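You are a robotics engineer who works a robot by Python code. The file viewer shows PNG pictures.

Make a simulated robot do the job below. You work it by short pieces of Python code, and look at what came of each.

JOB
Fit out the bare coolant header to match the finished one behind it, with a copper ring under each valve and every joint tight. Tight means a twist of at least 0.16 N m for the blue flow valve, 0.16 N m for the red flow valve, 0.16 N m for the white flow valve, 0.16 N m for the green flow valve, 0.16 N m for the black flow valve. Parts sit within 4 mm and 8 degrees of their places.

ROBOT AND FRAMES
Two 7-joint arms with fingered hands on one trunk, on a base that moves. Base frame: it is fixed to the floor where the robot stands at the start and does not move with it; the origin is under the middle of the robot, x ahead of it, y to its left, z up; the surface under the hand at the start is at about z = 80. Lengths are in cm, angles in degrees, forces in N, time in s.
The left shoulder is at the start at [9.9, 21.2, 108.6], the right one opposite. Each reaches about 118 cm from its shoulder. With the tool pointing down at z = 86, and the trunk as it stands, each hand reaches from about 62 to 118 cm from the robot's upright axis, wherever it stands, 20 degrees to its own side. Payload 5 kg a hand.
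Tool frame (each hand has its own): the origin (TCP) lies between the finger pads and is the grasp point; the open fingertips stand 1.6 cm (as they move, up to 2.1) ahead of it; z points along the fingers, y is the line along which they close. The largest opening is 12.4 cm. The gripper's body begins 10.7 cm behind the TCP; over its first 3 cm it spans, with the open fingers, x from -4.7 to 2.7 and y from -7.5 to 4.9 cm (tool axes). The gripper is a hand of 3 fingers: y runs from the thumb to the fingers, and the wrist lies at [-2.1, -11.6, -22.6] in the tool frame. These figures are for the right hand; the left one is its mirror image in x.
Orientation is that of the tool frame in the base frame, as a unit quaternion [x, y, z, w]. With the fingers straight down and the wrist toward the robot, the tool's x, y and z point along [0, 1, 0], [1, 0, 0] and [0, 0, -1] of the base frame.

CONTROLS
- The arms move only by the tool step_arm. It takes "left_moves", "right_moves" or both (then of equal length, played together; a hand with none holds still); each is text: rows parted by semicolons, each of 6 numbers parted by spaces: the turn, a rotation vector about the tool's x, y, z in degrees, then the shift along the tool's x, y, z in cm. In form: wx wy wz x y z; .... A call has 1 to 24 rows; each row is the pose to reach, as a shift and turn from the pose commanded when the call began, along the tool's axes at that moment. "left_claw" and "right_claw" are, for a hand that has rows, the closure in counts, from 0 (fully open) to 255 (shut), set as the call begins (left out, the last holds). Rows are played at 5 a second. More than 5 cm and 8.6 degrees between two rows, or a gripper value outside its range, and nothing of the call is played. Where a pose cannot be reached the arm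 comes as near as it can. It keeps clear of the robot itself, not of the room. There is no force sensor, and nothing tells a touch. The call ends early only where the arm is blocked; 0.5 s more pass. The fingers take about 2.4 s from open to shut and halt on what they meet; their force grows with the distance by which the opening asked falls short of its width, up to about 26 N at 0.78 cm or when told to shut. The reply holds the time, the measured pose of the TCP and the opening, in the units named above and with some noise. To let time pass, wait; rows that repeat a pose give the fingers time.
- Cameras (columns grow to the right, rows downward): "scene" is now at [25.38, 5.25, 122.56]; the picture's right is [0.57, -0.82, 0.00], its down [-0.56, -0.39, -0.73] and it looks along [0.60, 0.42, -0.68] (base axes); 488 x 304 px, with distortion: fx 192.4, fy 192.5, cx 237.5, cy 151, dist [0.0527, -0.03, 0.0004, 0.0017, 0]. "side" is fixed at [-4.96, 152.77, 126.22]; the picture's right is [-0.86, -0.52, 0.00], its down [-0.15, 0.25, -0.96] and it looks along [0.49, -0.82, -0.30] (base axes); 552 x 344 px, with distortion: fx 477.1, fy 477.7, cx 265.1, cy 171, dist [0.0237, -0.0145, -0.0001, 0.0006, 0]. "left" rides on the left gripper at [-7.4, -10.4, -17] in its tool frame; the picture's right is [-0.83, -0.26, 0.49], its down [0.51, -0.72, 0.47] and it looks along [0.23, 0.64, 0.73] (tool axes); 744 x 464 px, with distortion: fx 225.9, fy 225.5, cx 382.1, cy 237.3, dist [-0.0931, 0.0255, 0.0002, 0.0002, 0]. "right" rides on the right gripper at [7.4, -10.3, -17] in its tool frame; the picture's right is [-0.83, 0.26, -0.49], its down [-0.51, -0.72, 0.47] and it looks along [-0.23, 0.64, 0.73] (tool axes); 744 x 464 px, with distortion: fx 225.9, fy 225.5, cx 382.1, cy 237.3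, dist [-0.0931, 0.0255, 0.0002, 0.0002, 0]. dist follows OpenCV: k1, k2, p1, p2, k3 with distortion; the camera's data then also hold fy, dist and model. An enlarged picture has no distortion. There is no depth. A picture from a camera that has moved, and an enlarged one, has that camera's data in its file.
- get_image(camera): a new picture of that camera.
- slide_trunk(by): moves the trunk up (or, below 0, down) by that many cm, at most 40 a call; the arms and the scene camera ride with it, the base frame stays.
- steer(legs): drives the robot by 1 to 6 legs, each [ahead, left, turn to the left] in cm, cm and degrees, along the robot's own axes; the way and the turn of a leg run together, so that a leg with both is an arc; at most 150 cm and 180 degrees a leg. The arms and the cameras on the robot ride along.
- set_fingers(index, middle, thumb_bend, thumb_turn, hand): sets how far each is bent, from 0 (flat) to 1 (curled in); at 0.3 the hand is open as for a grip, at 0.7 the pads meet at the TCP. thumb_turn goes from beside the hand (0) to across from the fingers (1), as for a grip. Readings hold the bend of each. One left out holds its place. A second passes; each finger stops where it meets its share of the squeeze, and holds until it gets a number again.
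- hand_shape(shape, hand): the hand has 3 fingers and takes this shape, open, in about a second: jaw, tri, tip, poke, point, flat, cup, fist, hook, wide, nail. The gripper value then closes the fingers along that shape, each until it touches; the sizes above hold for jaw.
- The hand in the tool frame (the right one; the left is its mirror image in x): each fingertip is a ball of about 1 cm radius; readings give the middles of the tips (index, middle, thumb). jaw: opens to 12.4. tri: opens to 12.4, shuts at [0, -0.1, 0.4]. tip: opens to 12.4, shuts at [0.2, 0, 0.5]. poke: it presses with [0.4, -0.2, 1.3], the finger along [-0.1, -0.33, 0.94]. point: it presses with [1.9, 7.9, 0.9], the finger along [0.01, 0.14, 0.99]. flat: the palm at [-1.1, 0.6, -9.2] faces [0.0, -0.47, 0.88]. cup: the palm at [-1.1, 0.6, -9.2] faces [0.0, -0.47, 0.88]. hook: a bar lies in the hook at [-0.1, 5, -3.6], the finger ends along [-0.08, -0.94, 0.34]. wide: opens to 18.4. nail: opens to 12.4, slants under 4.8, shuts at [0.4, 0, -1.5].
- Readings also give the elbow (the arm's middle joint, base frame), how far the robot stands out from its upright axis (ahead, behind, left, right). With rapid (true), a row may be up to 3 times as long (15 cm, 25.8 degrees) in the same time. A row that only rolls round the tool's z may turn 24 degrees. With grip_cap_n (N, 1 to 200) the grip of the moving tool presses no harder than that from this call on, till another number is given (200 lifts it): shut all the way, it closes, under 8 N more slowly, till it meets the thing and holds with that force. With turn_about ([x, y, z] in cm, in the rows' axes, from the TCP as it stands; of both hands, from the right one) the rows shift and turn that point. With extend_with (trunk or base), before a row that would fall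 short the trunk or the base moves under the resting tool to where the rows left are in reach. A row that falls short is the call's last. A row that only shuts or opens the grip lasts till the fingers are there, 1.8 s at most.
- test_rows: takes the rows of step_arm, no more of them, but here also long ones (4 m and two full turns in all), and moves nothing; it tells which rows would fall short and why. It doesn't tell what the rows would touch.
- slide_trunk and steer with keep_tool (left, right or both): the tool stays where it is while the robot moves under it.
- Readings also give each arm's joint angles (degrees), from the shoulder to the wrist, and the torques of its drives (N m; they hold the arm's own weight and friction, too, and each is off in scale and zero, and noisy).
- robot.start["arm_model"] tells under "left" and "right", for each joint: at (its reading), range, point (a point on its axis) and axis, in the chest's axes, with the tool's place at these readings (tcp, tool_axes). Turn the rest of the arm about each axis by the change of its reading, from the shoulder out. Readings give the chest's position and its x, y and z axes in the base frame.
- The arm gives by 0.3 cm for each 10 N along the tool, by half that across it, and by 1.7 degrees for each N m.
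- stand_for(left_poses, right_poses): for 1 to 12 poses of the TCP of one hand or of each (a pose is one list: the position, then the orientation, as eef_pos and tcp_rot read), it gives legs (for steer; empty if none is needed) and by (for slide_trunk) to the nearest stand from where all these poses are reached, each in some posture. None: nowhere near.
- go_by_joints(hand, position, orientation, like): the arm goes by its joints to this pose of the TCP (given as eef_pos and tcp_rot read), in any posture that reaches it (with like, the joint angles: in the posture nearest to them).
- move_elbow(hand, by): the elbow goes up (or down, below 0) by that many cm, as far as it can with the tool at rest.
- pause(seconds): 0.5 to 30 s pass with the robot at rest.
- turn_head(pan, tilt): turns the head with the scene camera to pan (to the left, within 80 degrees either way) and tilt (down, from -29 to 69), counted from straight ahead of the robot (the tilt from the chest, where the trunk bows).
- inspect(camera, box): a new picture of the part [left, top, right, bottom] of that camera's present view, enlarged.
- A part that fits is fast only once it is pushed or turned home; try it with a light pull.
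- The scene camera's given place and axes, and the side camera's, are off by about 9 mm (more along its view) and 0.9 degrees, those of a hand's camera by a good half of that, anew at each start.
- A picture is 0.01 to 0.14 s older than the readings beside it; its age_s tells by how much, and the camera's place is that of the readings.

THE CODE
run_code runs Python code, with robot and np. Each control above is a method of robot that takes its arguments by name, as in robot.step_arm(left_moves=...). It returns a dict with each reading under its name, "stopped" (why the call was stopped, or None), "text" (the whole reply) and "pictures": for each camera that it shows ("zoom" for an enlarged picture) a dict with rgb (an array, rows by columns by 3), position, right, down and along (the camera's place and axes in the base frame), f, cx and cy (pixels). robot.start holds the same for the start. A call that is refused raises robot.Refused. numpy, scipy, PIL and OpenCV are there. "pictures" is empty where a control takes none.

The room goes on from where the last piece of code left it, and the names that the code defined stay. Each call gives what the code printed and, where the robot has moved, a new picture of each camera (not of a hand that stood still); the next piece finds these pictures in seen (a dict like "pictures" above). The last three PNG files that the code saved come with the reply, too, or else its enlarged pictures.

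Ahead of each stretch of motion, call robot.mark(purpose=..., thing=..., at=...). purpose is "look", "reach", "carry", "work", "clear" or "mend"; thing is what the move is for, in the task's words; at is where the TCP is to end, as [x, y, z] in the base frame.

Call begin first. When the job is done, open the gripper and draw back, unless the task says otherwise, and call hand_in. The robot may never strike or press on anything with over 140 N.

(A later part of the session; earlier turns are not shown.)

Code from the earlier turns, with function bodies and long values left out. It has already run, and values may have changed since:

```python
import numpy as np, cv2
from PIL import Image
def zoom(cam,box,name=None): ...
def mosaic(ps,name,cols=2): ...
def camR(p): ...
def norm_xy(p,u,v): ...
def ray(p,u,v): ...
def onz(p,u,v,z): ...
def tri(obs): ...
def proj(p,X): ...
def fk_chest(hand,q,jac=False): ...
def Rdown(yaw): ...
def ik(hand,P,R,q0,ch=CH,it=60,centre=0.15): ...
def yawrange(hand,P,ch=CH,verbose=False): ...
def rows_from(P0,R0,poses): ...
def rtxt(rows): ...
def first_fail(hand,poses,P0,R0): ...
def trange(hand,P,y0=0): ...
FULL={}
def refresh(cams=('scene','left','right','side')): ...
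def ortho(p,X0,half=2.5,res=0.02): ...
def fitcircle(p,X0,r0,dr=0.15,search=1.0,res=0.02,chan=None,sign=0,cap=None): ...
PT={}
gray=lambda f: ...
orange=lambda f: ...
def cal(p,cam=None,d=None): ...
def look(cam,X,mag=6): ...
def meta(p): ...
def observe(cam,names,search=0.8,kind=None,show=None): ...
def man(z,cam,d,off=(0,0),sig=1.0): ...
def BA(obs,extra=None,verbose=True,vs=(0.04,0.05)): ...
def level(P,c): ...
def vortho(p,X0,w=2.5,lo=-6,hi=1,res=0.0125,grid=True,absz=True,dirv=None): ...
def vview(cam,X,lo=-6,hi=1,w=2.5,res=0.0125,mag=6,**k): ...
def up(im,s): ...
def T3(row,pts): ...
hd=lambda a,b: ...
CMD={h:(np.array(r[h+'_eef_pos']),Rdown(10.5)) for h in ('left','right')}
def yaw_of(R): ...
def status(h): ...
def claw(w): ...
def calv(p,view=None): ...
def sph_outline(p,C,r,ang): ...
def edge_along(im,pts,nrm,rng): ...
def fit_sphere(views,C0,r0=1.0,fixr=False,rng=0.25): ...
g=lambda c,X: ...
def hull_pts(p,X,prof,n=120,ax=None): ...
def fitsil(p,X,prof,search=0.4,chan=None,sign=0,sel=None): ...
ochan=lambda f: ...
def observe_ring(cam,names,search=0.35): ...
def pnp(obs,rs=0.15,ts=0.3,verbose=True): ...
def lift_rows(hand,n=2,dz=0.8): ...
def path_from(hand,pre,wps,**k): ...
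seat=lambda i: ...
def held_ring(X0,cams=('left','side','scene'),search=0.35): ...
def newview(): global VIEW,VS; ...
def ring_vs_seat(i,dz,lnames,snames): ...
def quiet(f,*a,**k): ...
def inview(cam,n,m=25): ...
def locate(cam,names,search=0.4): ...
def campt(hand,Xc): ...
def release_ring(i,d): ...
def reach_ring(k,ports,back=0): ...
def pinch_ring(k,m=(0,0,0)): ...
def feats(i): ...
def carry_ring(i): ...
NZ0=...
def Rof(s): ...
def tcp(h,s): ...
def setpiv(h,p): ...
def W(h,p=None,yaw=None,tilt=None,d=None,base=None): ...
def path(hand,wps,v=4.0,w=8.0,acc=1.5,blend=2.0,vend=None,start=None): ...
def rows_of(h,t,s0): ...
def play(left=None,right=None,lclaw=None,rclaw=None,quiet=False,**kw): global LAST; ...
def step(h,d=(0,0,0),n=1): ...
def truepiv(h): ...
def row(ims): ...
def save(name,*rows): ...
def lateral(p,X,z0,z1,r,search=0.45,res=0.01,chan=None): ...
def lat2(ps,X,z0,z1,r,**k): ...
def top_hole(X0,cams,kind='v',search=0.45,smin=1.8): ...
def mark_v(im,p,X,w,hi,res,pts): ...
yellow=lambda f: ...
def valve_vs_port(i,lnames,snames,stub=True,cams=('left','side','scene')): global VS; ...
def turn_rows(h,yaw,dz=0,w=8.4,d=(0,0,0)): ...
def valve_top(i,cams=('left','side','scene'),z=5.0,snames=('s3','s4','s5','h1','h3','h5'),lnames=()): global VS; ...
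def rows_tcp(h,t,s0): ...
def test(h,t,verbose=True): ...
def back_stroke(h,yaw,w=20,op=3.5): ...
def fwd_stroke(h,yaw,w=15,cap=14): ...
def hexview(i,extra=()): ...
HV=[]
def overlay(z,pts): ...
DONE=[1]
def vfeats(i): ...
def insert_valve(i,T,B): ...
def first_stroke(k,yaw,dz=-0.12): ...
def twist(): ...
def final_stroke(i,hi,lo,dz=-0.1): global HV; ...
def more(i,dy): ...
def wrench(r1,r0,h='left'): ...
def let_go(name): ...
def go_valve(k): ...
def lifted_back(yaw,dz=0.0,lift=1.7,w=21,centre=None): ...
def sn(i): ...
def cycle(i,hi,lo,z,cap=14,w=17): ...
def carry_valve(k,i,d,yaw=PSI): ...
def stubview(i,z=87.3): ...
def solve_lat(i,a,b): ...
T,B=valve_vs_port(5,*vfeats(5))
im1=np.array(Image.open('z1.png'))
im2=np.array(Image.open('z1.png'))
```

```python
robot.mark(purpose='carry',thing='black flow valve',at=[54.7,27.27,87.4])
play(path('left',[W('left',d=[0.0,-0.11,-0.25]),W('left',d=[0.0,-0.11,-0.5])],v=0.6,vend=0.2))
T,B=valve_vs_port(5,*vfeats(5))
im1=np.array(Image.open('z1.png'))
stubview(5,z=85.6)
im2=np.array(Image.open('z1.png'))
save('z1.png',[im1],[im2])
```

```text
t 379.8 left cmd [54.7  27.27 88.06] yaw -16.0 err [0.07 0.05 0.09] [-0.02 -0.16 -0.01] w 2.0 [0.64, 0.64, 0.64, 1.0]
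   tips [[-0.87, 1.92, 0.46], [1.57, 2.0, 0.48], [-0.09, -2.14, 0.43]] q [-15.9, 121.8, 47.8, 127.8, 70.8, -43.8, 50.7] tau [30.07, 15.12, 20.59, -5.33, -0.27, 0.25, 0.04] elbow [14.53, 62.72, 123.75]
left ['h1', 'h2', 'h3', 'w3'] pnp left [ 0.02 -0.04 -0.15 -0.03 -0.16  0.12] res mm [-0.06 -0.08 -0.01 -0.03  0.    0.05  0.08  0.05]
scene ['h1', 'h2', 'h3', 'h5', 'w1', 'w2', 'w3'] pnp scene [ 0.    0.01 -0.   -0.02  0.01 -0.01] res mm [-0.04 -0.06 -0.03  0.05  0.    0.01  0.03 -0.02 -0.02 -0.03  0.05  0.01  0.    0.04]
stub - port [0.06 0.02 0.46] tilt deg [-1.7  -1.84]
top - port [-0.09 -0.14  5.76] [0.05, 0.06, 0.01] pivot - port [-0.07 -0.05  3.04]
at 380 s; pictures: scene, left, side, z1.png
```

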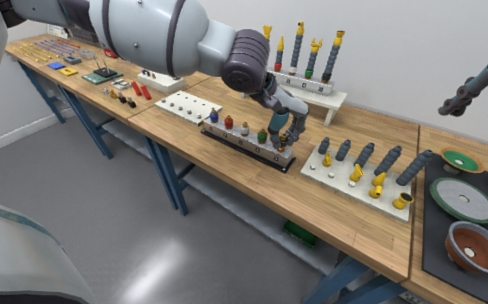

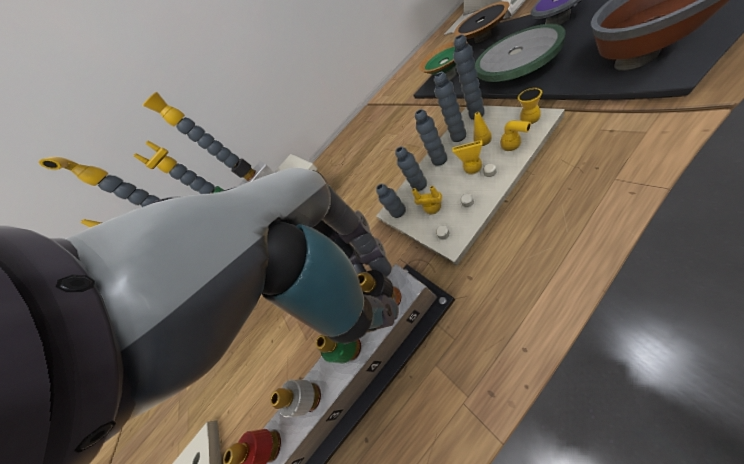

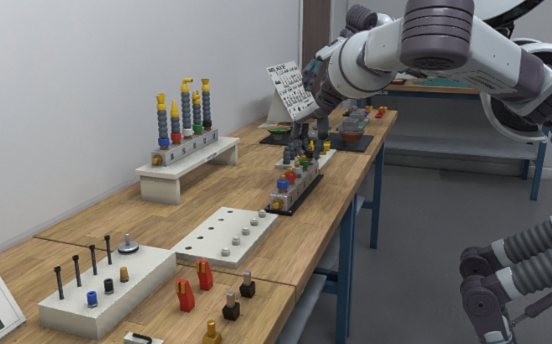

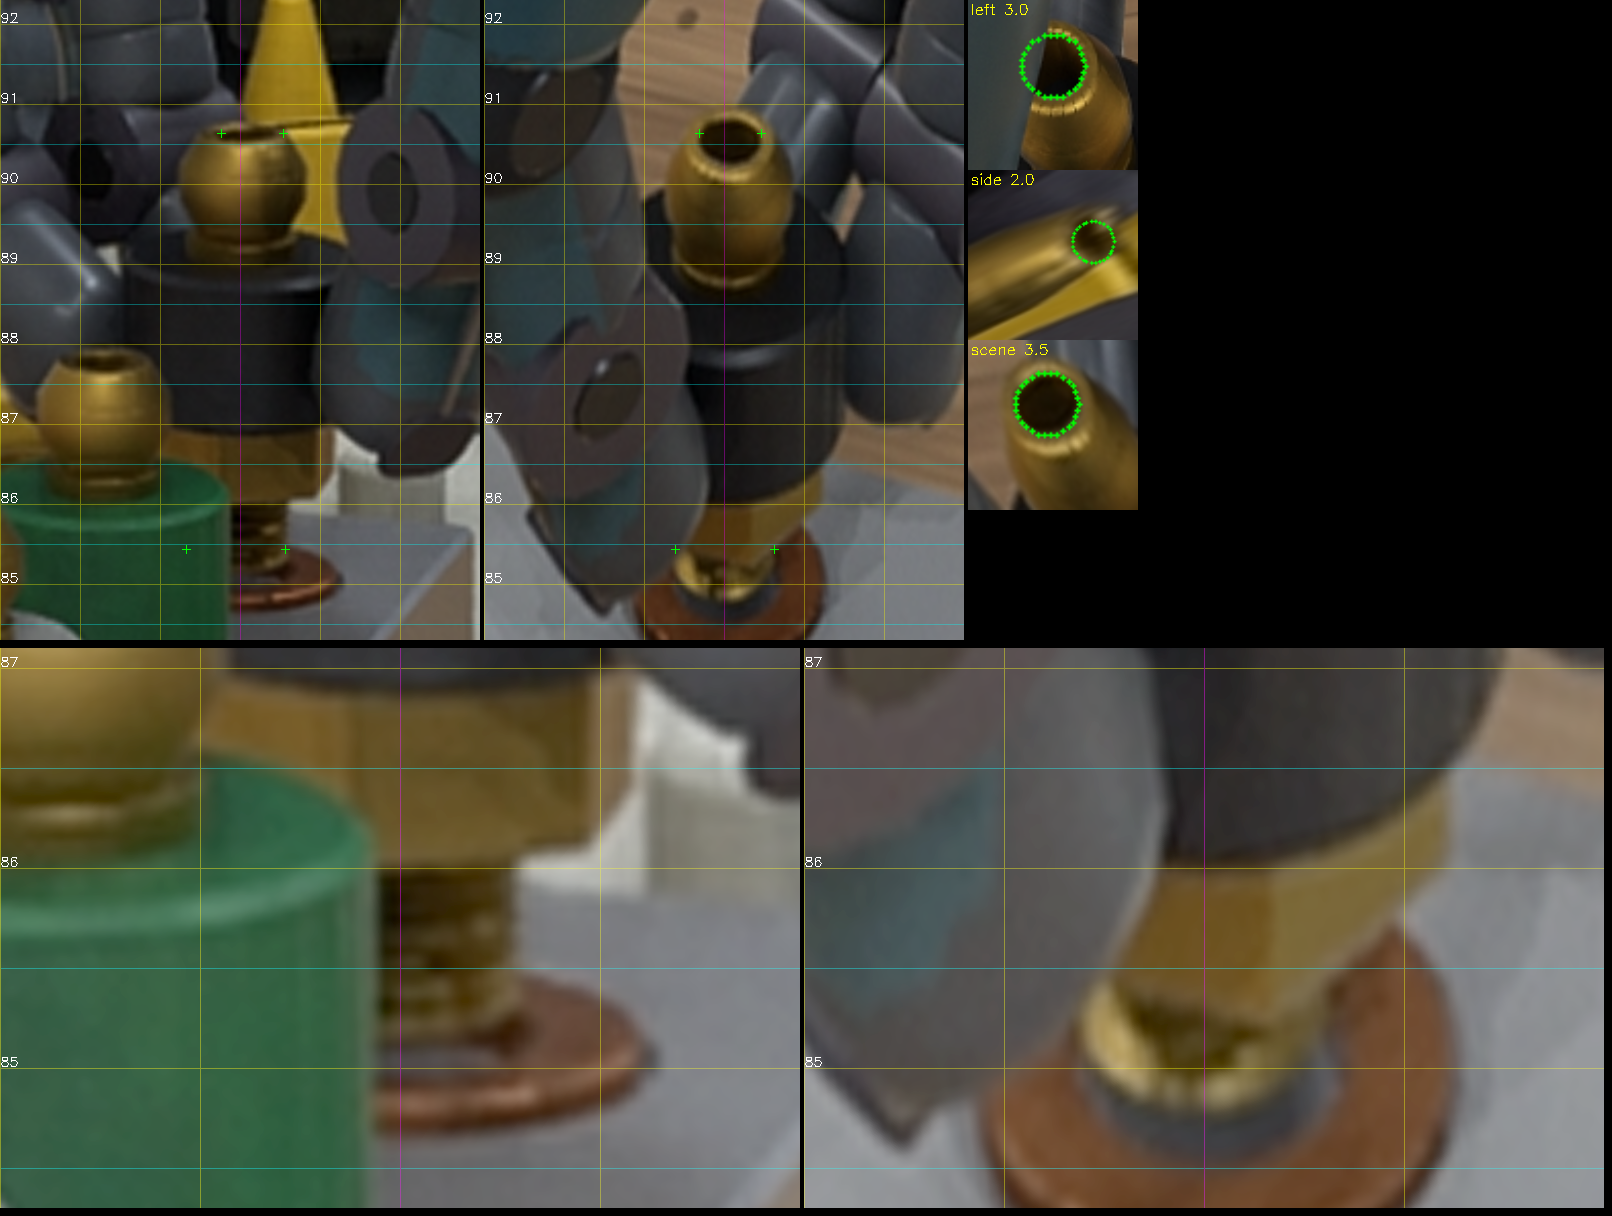

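```python
m=np.array([-0.06,-0.04,-0.78])
play(path('left',[W('left',d=m*[1,1,0.3]),W('left',d=m)],v=0.6,vend=0.2))
T,B=valve_vs_port(5,*vfeats(5),stub=False)
im1=np.array(Image.open('z1.png'))
stubview(5,z=85.6)
im2=np.array(Image.open('z1.png'))
save('z1.png',[im1],[im2])
```

```text
t 380.6 left cmd [54.64 27.23 87.28] yaw -16.0 err [ 0.15 -0.06  0.31] [ 0.05 -0.25 -0.01] w 2.0 [0.64, 0.64, 0.64, 1.0]
   tips [[-0.87, 1.92, 0.46], [1.57, 2.0, 0.48], [0.07, -2.1, 0.36]] q [-16.4, 121.9, 47.6, 128.0, 69.6, -43.4, 51.5] tau [26.56, 15.42, 17.93, -2.76, 0.64, 0.1, 0.28] elbow [14.8, 62.82, 123.73]
left ['h1', 'h2', 'h3', 'w3'] pnp left [ 0.03 -0.01 -0.09  0.09 -0.08  0.05] res mm [-0.09  0.02  0.02 -0.03  0.   -0.01  0.07  0.02]
scene ['h1', 'h2', 'h3', 'h5', 'w1', 'w2', 'w3'] pnp scene [-0.01 -0.   -0.01 -0.02  0.01  0.02] res mm [-0.04 -0.06 -0.01  0.08  0.01  0.01  0.02 -0.04 -0.02 -0.04  0.05  0.02 -0.01  0.04]
top - port [-0.09 -0.06  5.19] [0.04, 0.05, 0.01] pivot - port [-0.1  -0.05  2.44]
at 381 s; pictures: scene, left, side, z1.png
```

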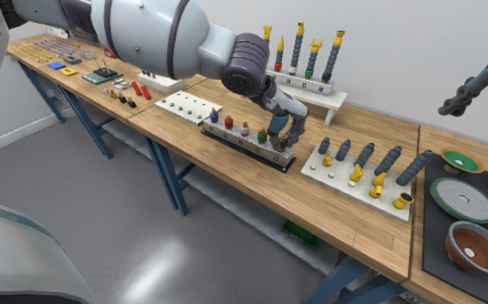

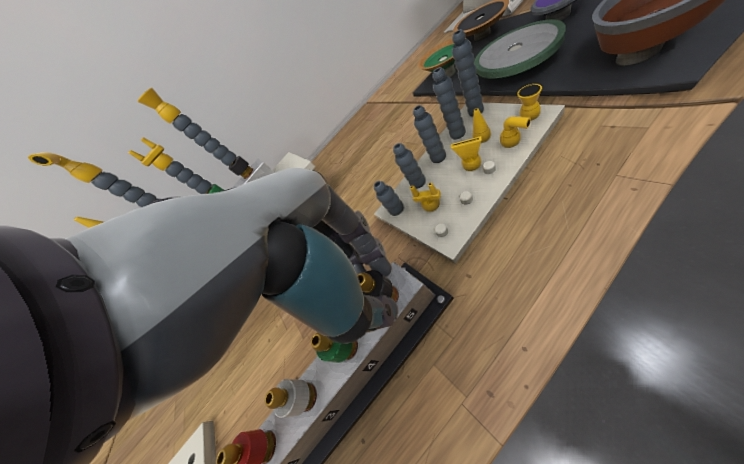

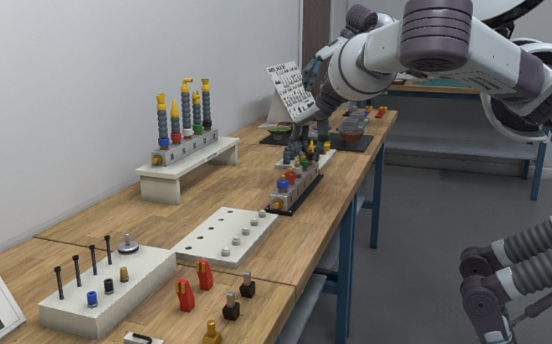

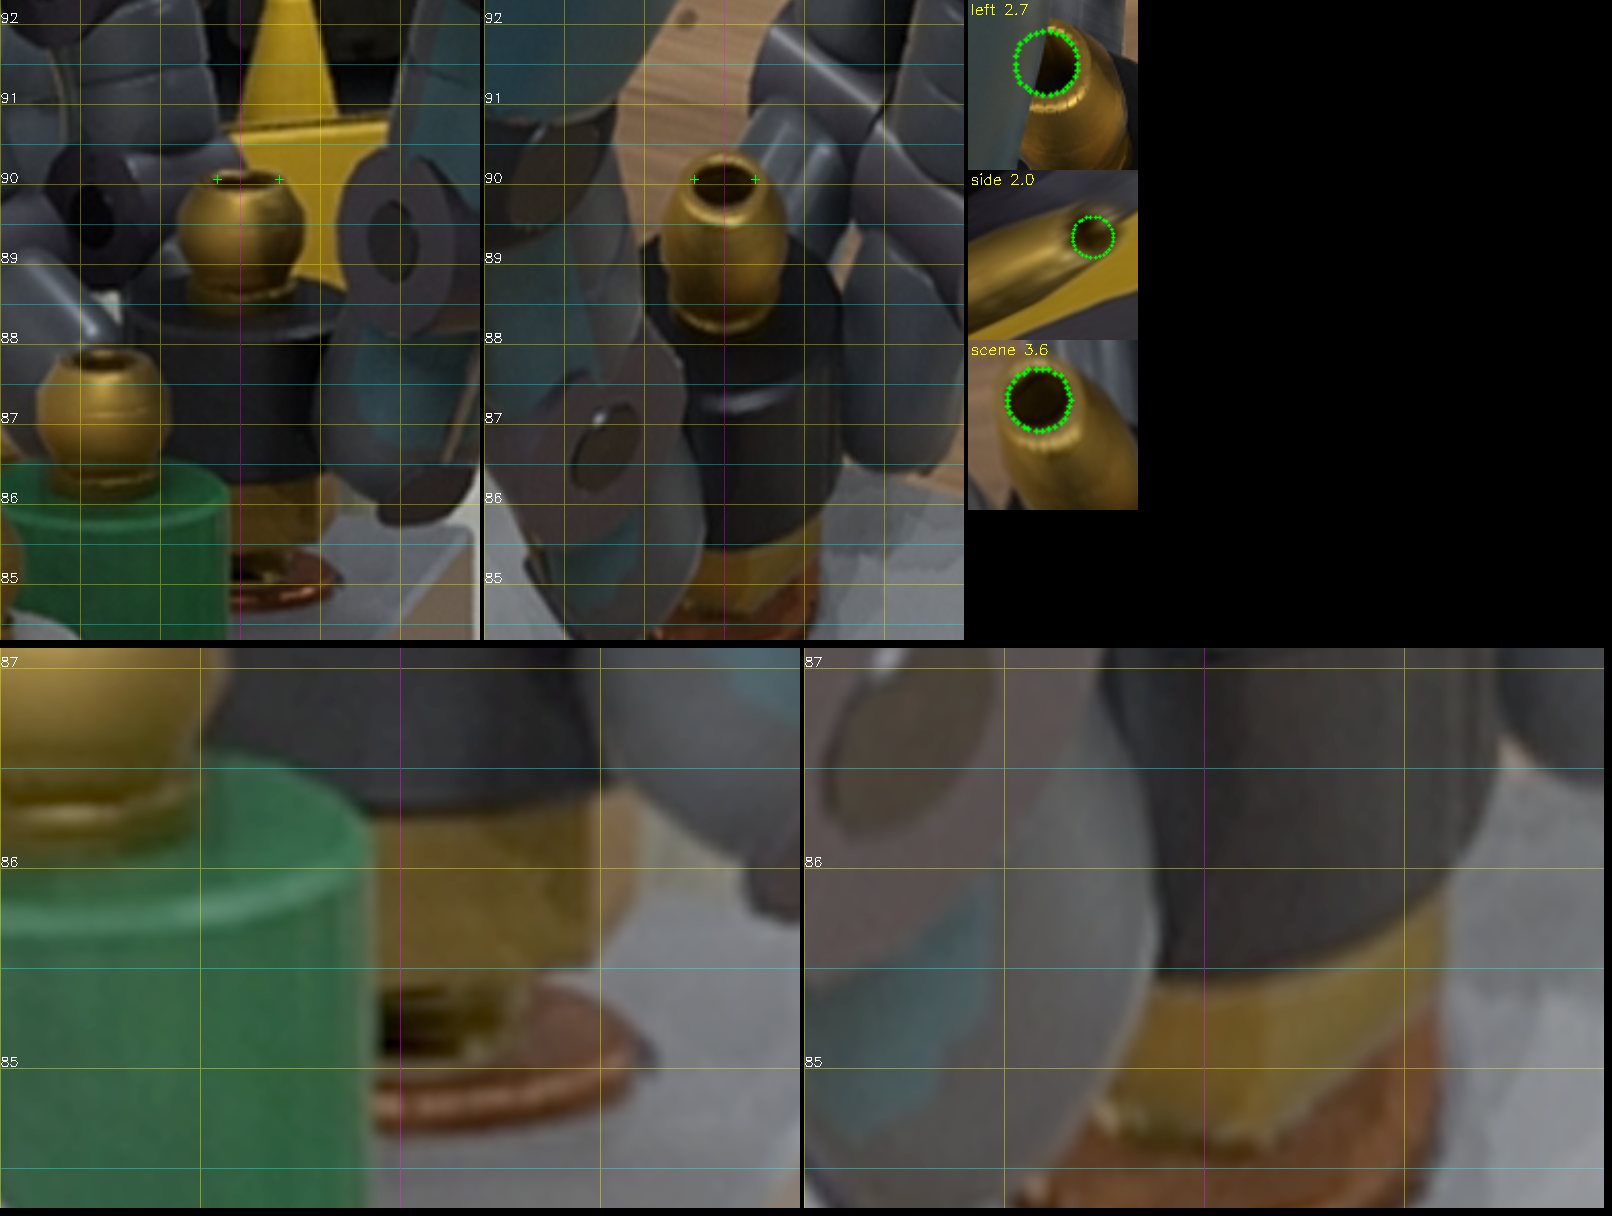

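```python
first_stroke(4,-200,dz=0.03)
valve_top(5,z=5.07,snames=sn(5))
```

```text
t 384.0 left cmd [54.96 27.89 87.31] yaw -200.0 err [0.09 0.16 0.19] [-0.03 -0.16  0.21] w 1.9 [0.64, 0.65, 0.63, 1.0]
   tips [[-0.8, 1.9, 0.55], [1.51, 1.88, 0.37], [-0.19, -2.16, 0.28]] q [-39.6, 144.4, 71.3, 97.1, 118.2, -111.3, -150.3] tau [39.03, 5.85, 18.49, -1.98, 2.82, -1.97, -0.05] elbow [33.32, 52.03, 118.05]
side top - port [0.03 0.02 5.11] s 1.8
scene top - port [-0.    0.01  5.05] s 3.5
at 384 s; pictures: scene, left, side, z1.png
```

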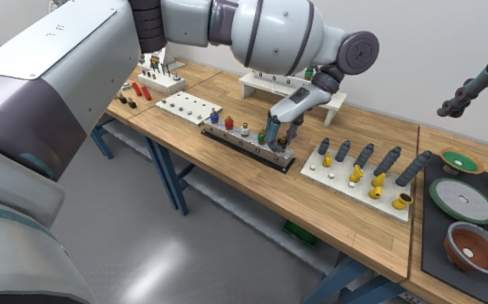

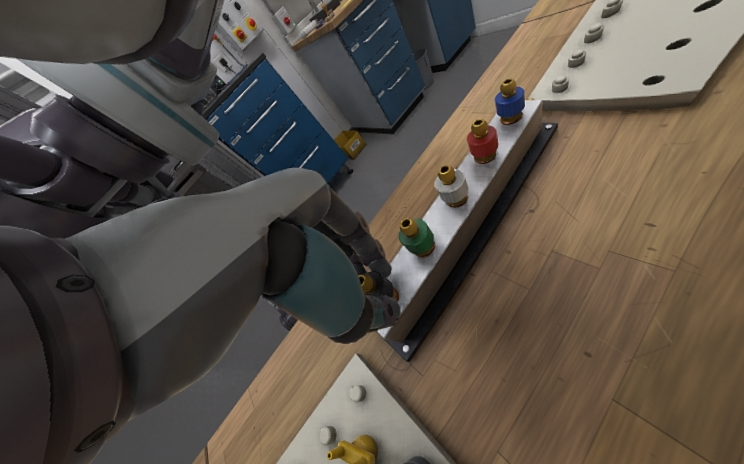

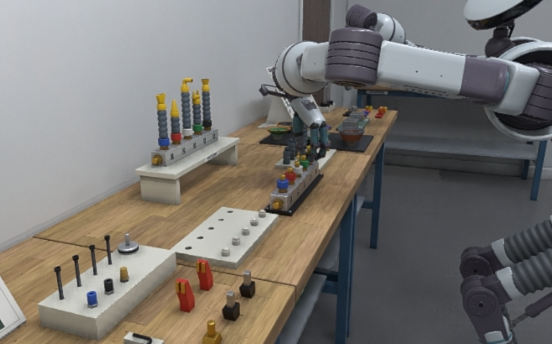

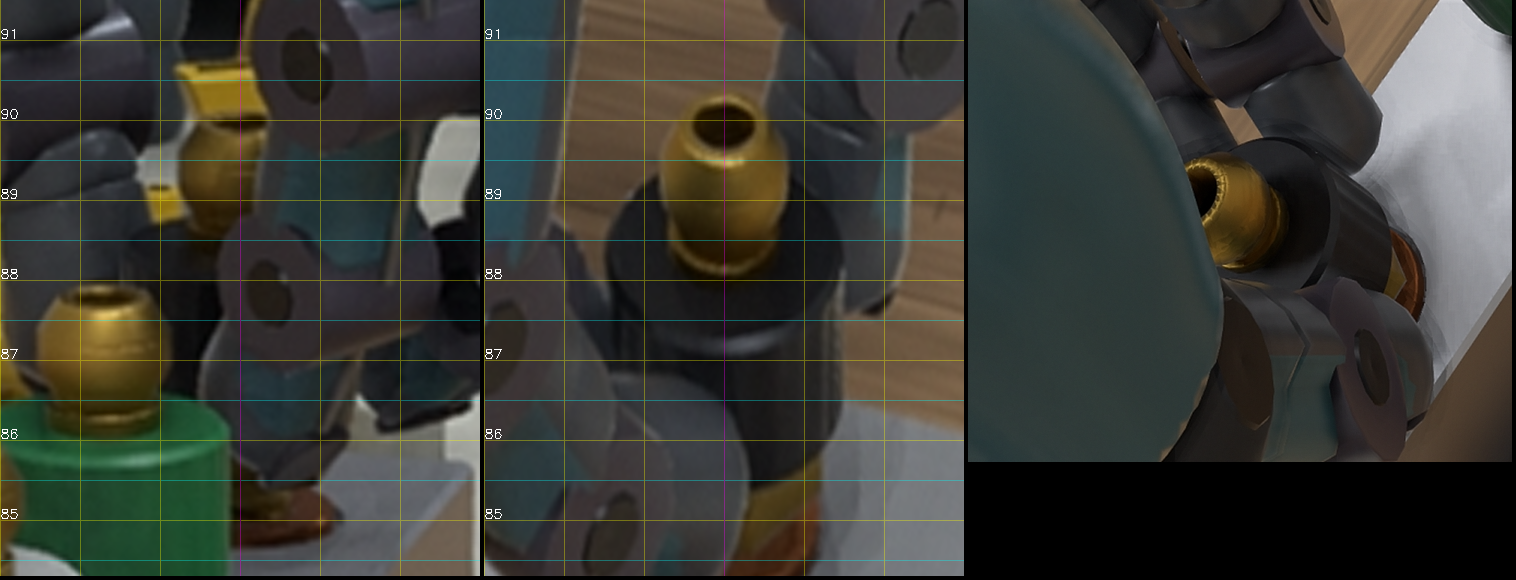

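```python
for z in (4.96,4.85):
    if not cycle(5,105,-200,z): break
```

```text
back [-31.5, 145.9, 62.7, 111.6, 93.9, -106.4, 165.6] [ 0.01 -0.01  0.1 ] [32.82, 50.64, 124.15]
t 395.3 left cmd [55.13 28.03 87.54] yaw -200.0 err [ 0.03 -0.04 -0.07] [-0.04  0.25  0.21] w 2.18 [0.66, 0.64, 0.62, 1.0]
   tips [[-0.88, 1.72, 0.49], [1.57, 1.86, 0.44], [0.01, -2.18, 0.3]] q [-40.1, 144.6, 70.9, 96.5, 118.0, -111.1, -150.6] tau [43.84, 6.46, 21.53, -4.9, 0.8, -1.72, 0.13] elbow [33.64, 51.72, 118.08]
side top - port [0.21 0.1  4.94] s 1.7
scene top - port [-0.    0.01  4.93] s 3.4
back [-31.7, 146.0, 62.4, 111.8, 93.7, -106.3, 165.7] [-0.08  0.04  0.02] [32.7, 50.58, 124.5]
t 406.8 left cmd [55.13 28.03 87.54] yaw -200.0 err [0.02 0.03 0.07] [-0.09 -0.07 -0.36] w 2.25 [0.66, 0.63, 0.61, 1.0]
   tips [[-0.9, 1.71, 0.49], [1.6, 1.98, 0.44], [0.08, -2.33, 0.32]] q [-41.1, 144.5, 71.3, 96.5, 117.1, -111.0, -151.1] tau [45.05, 4.12, 23.92, -6.42, 0.43, -2.11, 0.36] elbow [33.57, 51.85, 118.46]
side top - port [0.96 0.47 4.92] s 1.5
scene top - port [-0.01  0.01  4.83] s 3.5
at 407 s; pictures: scene, left, side, z1.png
```

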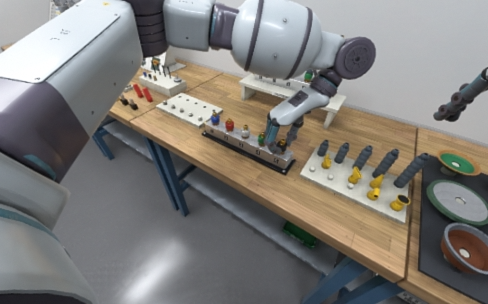

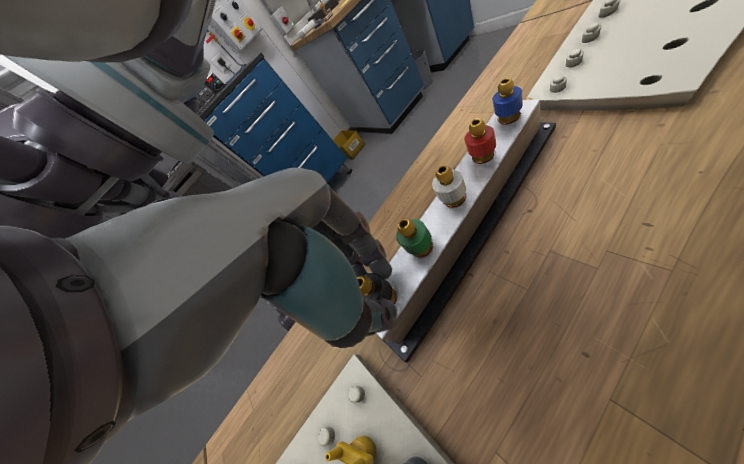

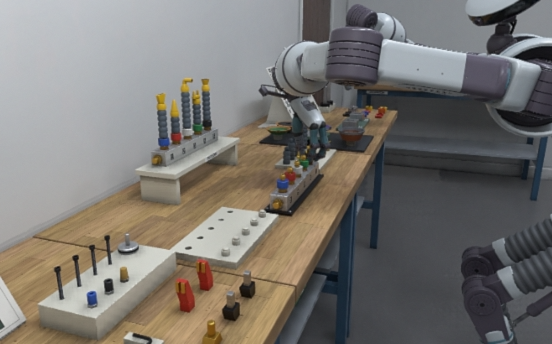

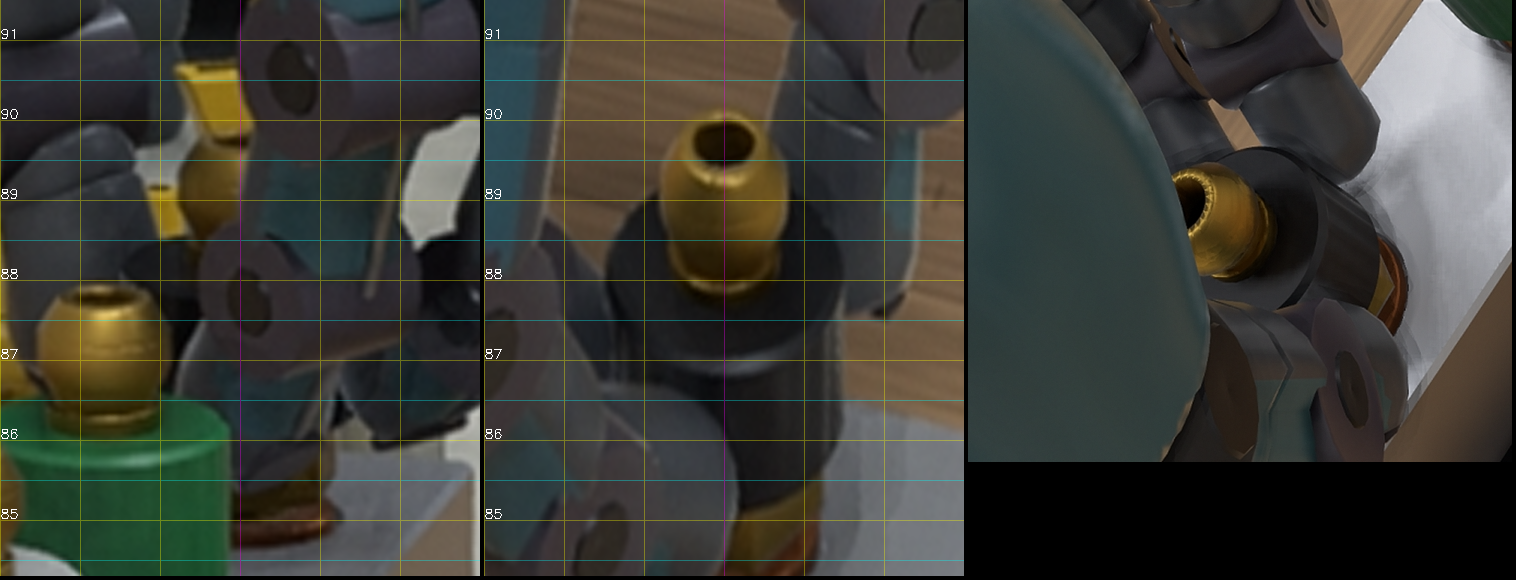

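```python
for z in (4.72,4.62):
    if not cycle(5,105,-200,z): break
twist()
```

```text
back [-30.9, 146.7, 60.9, 111.5, 94.5, -105.0, 165.8] [ 0.09 -0.02  0.01] [32.58, 50.18, 125.16]
t 417.8 left cmd [55.13 28.03 87.54] yaw -200.0 err [ 0.15 -0.1   0.01] [-0.04  0.25 -0.04] w 1.98 [0.65, 0.64, 0.63, 1.0]
   tips [[-0.91, 1.8, 0.49], [1.57, 1.92, 0.47], [0.12, -2.03, 0.37]] q [-40.2, 145.0, 69.5, 96.2, 117.9, -110.0, -151.6] tau [43.93, 4.97, 20.65, -4.2, 1.03, -2.48, 0.27] elbow [33.52, 51.25, 119.75]
side top - port [0.24 0.11 4.68] s 1.2
scene top - port [-0.    0.01  4.72] s 3.4
back [-30.6, 146.8, 60.9, 111.6, 94.5, -105.1, 165.7] [ 0.08 -0.08  0.  ] [32.73, 50.22, 125.13]
t 429.5 left cmd [55.13 28.03 87.54] yaw -200.0 err [ 0.12  0.03 -0.01] [-0.2   0.28 -0.04] w 2.08 [0.65, 0.63, 0.63, 1.0]
   tips [[-0.91, 1.77, 0.55], [1.61, 2.05, 0.53], [-0.05, -2.23, 0.26]] q [-39.6, 145.1, 69.1, 96.2, 118.4, -109.9, -151.8] tau [44.06, 5.44, 20.46, -5.71, 0.91, -2.03, 0.26] elbow [33.88, 51.31, 119.69]
side top - port [0.28 0.14 4.6 ] s 1.2
scene top - port [-0.    0.01  4.6 ] s 3.5
yaw -200 lag -0.04 deg, thumb x -0.05, tau7 0.26
at 430 s; pictures: scene, side, z1.png
```

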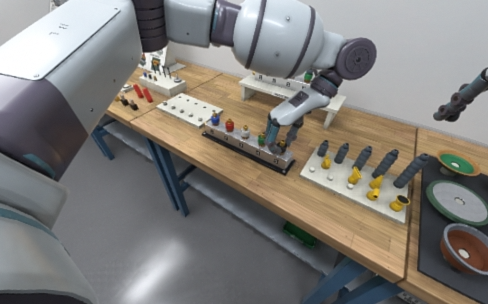

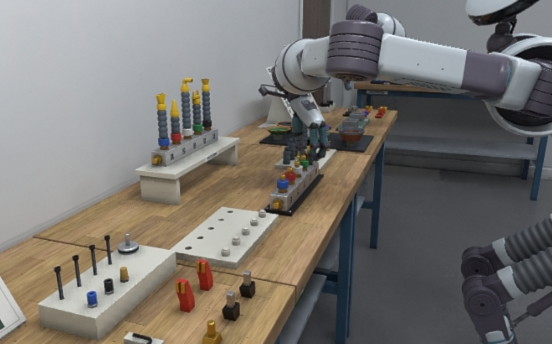

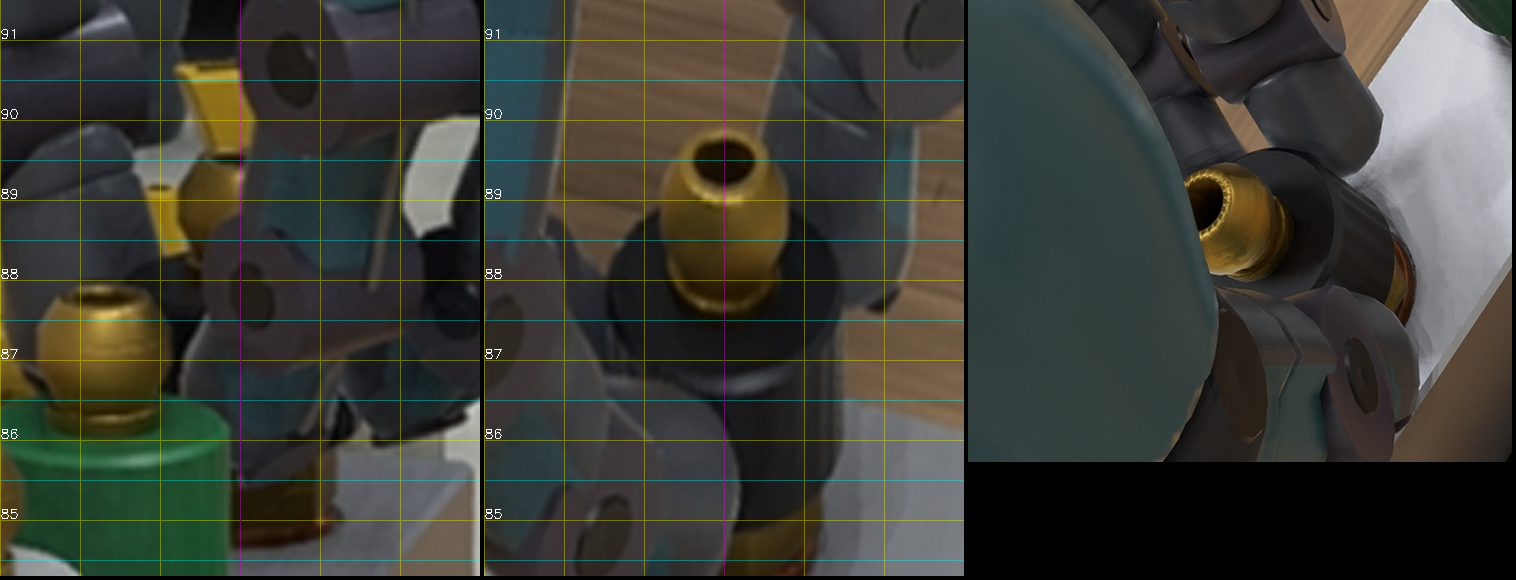

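```python
final_stroke(5,55,-45)
```

```text
t 439.0 left cmd [54.67 27.49 87.44] yaw -45.0 err [ 0.03 -0.25  0.07] [-0.42 -0.18  0.39] w 1.83 [0.66, 0.65, 0.64, 0.99]
   tips [[-0.83, 1.69, 0.41], [1.7, 1.8, 0.47], [-0.81, -1.82, 0.26]] q [-24.3, 119.5, 52.8, 120.2, 98.8, -36.8, -1.8] tau [32.7, 11.36, 21.63, -7.94, -0.52, 0.34, -0.46] elbow [14.69, 63.56, 121.62]
yaw -45 lag 0.39 deg, thumb x -0.81, tau7 -0.46
side top - port [-0.08 -0.04  4.6 ] s 1.9
scene top - port [-0.    0.    4.57] s 3.6
at 439 s; pictures: scene, left, side, z1.png
```

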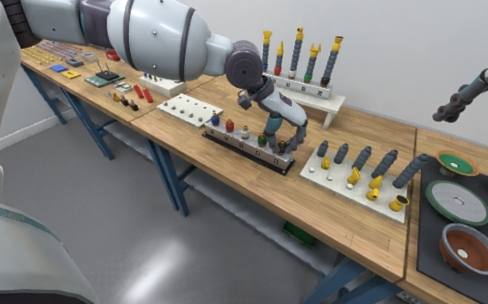

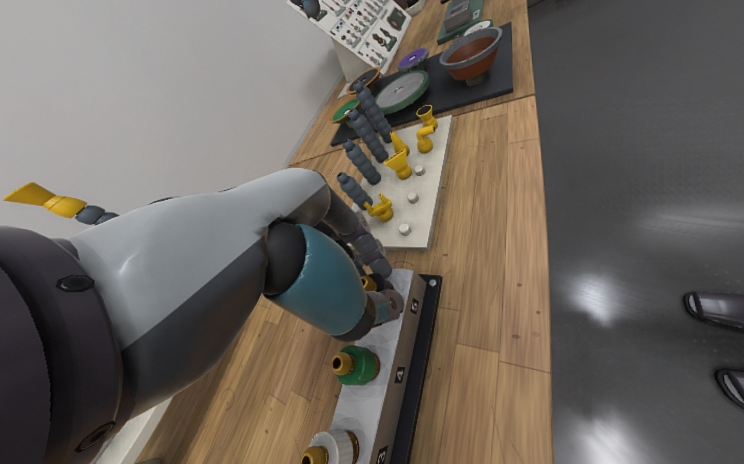

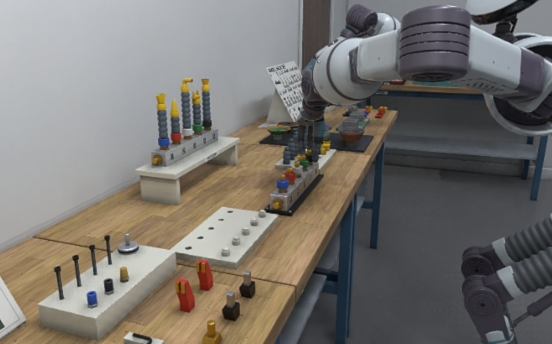

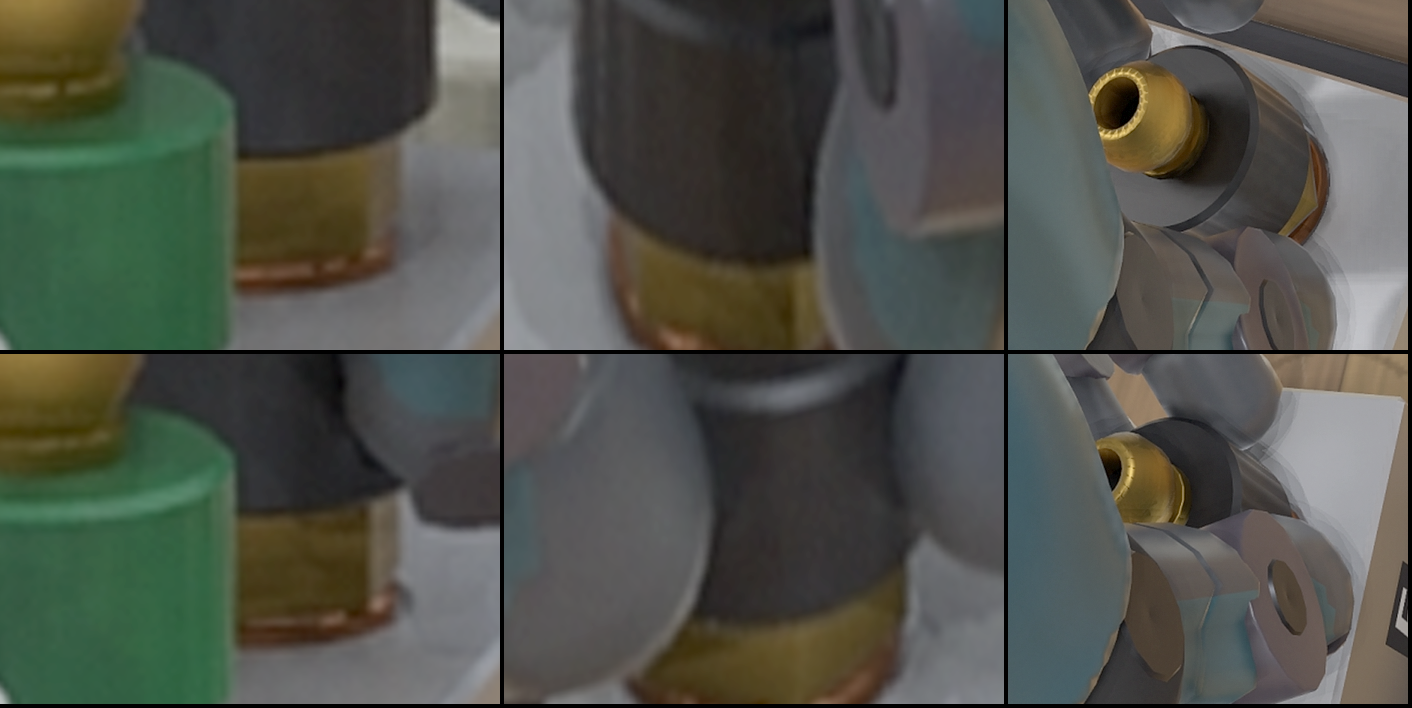

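```python
let_go('black')
PT['w5']=PT['p5']+[-0.01,0,4.60];DONE.append(5)
newview();save('z1.png',*HV,hexview(5))
```

```text
t 440.5 left cmd [54.67 27.49 87.44] yaw -45.0 err [ 0.19  0.01 -0.03] [-0.15  0.06  0.18] w 4.03 [0.58, 0.57, 0.57, 1.0]
   tips [[-0.88, 2.9, 0.49], [1.58, 2.95, 0.5], [-0.09, -2.93, 0.28]] q [-24.6, 119.5, 53.1, 119.8, 99.7, -37.2, -3.0] tau [31.54, 13.68, 20.78, -3.87, 0.54, 0.4, 0.19] elbow [14.19, 63.76, 121.51]
by torques: F [4.17 7.47 1.4 ] M [-0.74  0.34 -0.91] | spring-back [-0.16 -0.26  0.1 ] [-0.27 -0.24  0.21]
at 441 s; pictures: scene, left, side, z1.png
```

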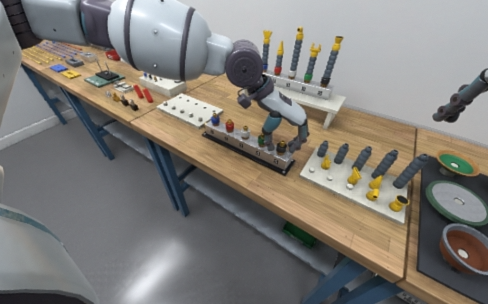

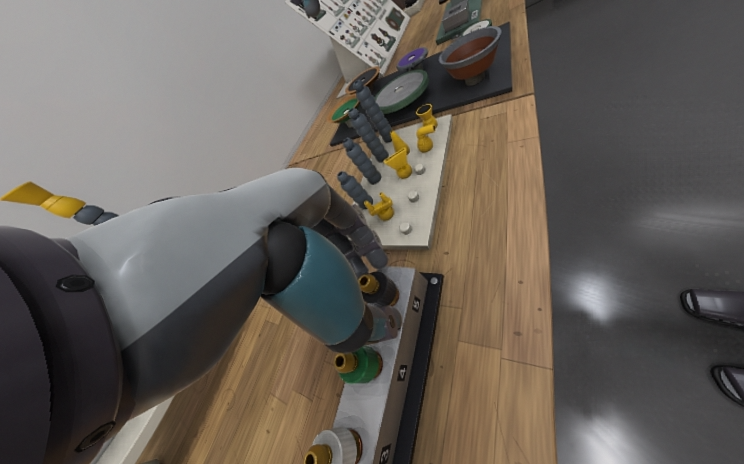

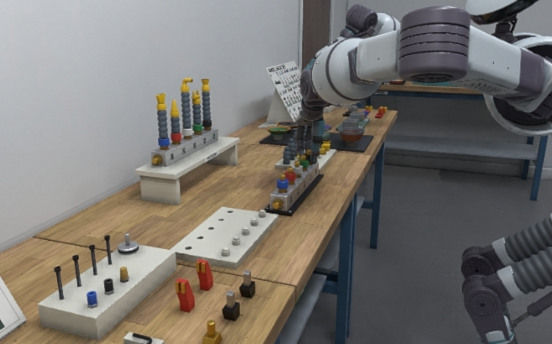

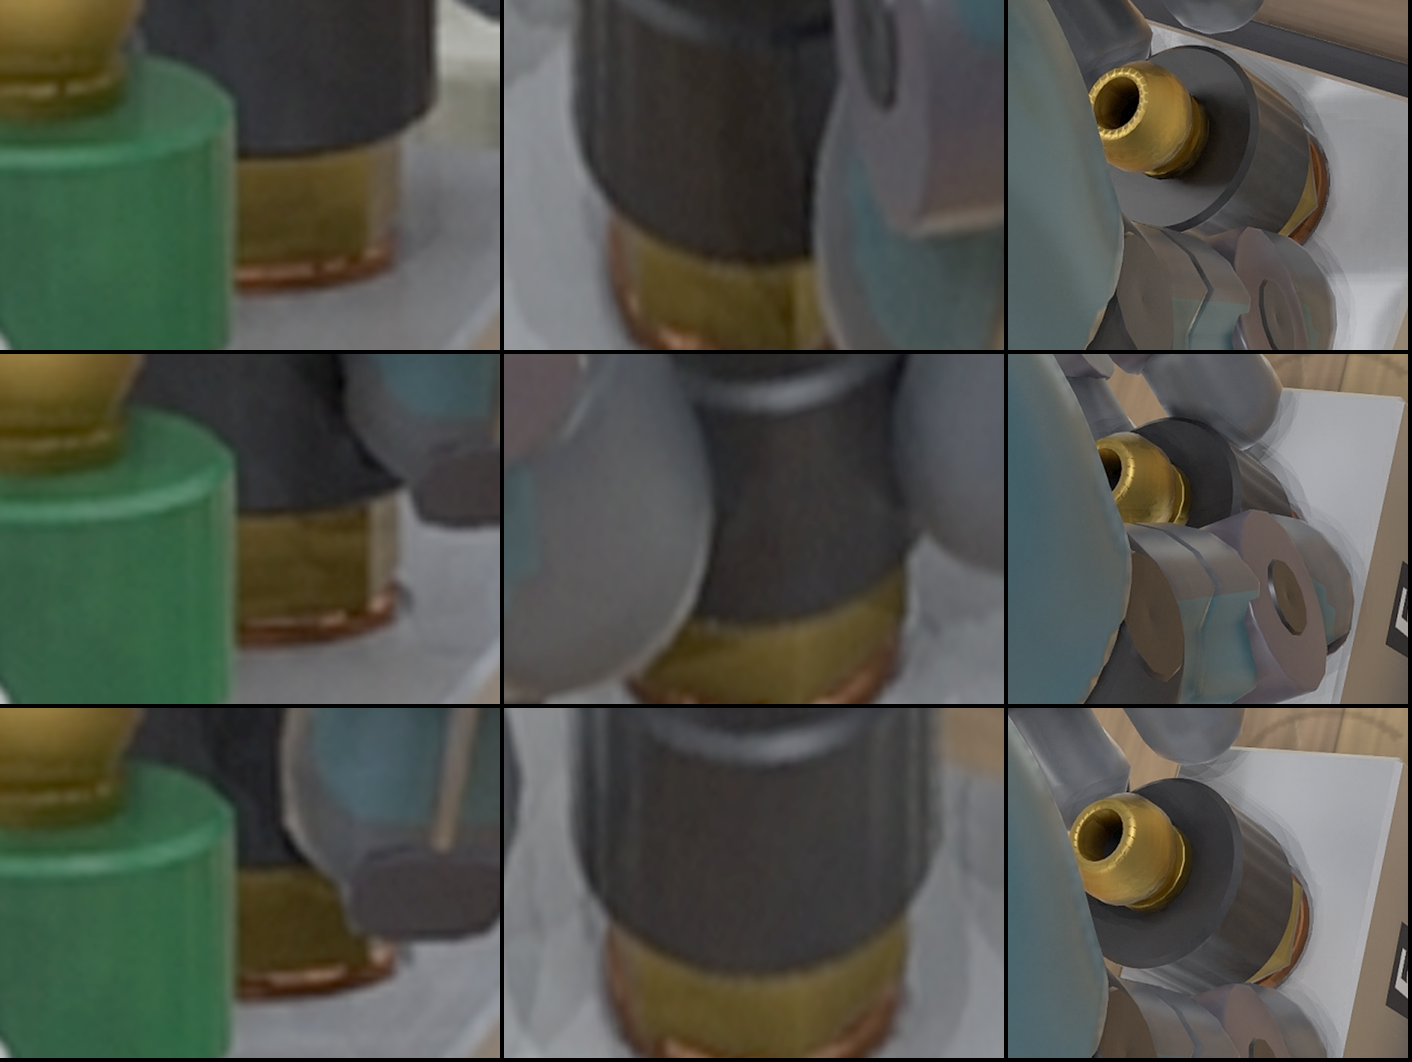

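```python
newview();locate('left',['h1','h2','h3','h4','h5','w3','w4']);locate('scene',['h1','h2','h3','h4','h5','w1','w2','w3'])
print(FULL['right']['position'],FULL['right']['along'],FULL['left']['position'],FULL['scene']['position'])
g_=lambda im:(255*(im/255.)**0.7).astype(np.uint8)
ims=[]
for c,n in (('left','h2'),('scene','h2'),('left','h4'),('scene','h4')):
    X=PT[n].copy();X[2]=86
    ims.append(g_(vortho(calv(look(c,X+[0,0,0.5 if n=='h4' else -1],4)),X,2.2,-5,6.2,0.0125)))
save('z1.png',ims)
Image.fromarray(FULL['right']['rgb']).save('z2.png')
```

```text
left ['h2', 'h3', 'h4', 'h5', 'w4'] pnp left [ 0.02 -0.04 -0.01  0.09 -0.26  0.16] res mm [-0.15  0.05 -0.09 -0.02  0.05  0.01  0.07 -0.03  0.08 -0.02]
scene ['h1', 'h2', 'h3', 'h4', 'h5', 'w1', 'w2', 'w3'] pnp scene [-0.01  0.01 -0.   -0.03  0.01 -0.03] res mm [ 0.08  0.07 -0.06 -0.03 -0.06 -0.07  0.01 -0.04  0.03  0.08 -0.03  0.06  0.07 -0.06 -0.04 -0.01]
[ 50.36  -4.07 120.74] [ 0.64  0.23 -0.73] [ 42.14  29.79 104.54] [ 16.63   7.01 124.31]
at 441 s; pictures: z1.png, z2.png
```

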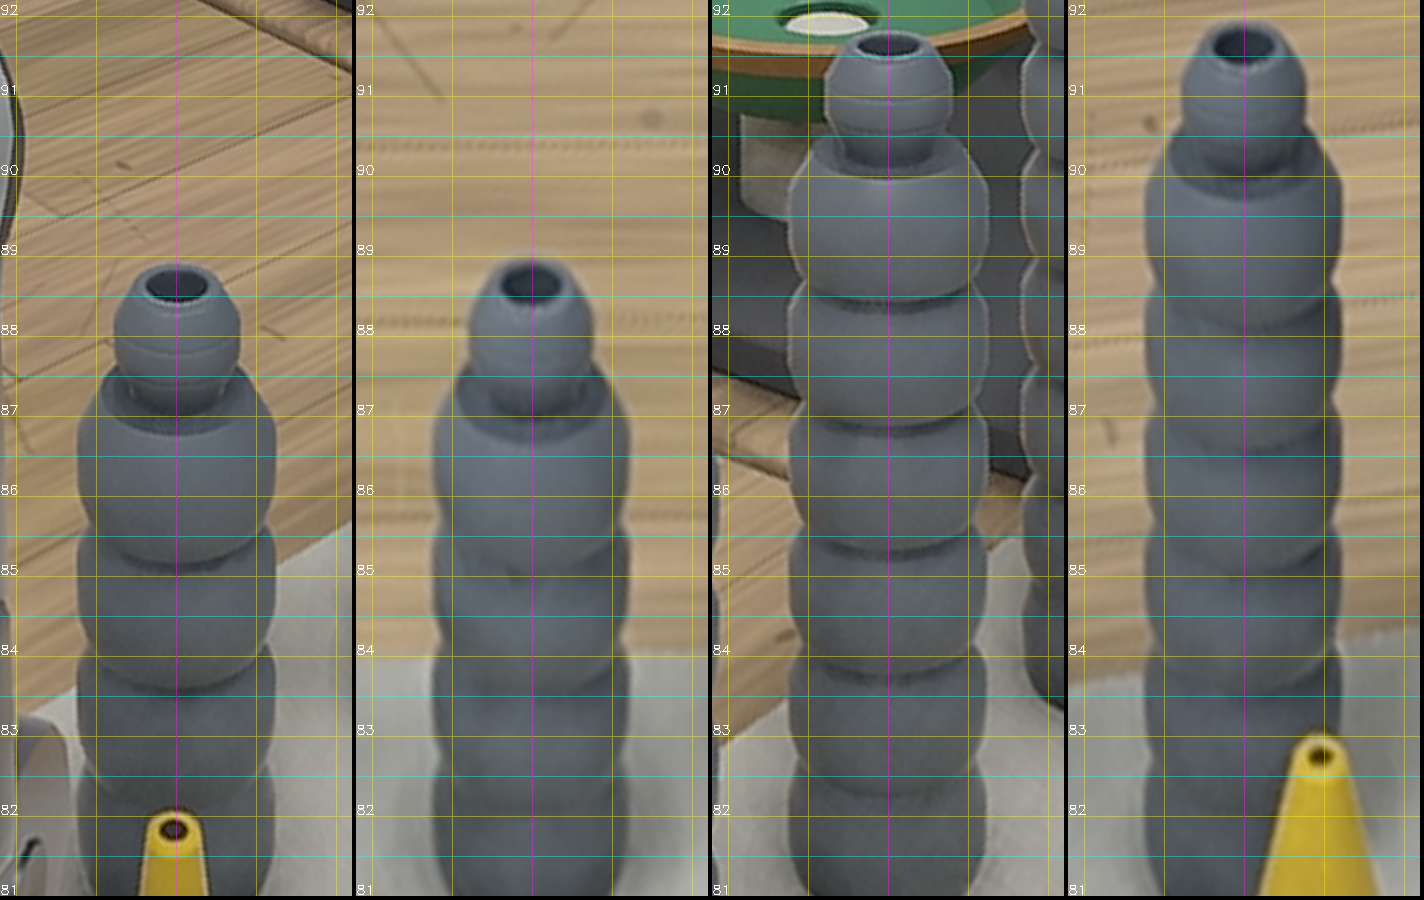

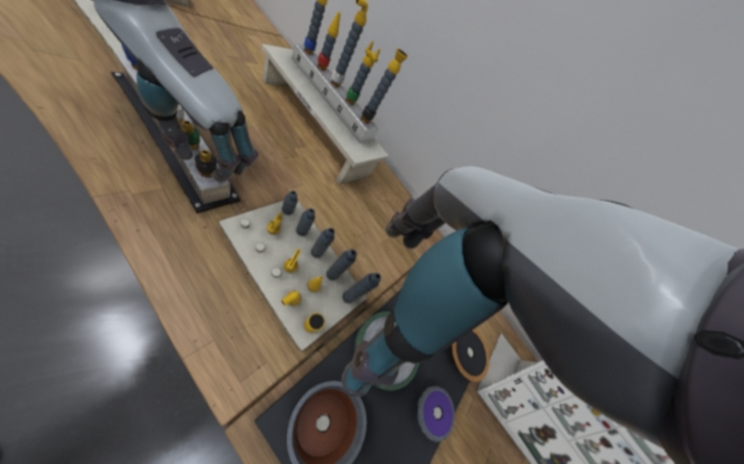

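```python
locate('right',['h1','h2','h3','h4','h5','w5','w4'],search=0.8)
NP={}
rows_=[]
for c in ('left','right','scene'):
    r_=[]
    for n,X in NZ0.items():
        z=calv(look(c,X+[0,0,-0.5],6));NP[(c,n)]=z
        u,v=proj(z,X+[0,0,-0.5])[0];k=3.3*z['f']/np.linalg.norm(X-z['position'])
        r_.append(cv2.warpAffine(z['rgb'],np.array([[185/k,0,185-u*185/k],[0,185/k,185-v*185/k]]),(370,370),flags=cv2.INTER_CUBIC))
    rows_.append(r_)
save('z1.png',*rows_)
print(list(NZ0))
```

```text
right ['h1', 'h2', 'h3', 'h4', 'h5', 'w5', 'w4'] pnp right [ 0.03  0.01 -0.13 -0.01 -0.09  0.04] res mm [ 0.05 -0.09  0.08  0.05  0.03 -0.01 -0.01 -0.03 -0.05 -0.01 -0.05  0.   -0.04  0.08]
['twin', 'flat', 'cone', 'elbow', 'flare']
at 441 s; pictures: z1.png
```

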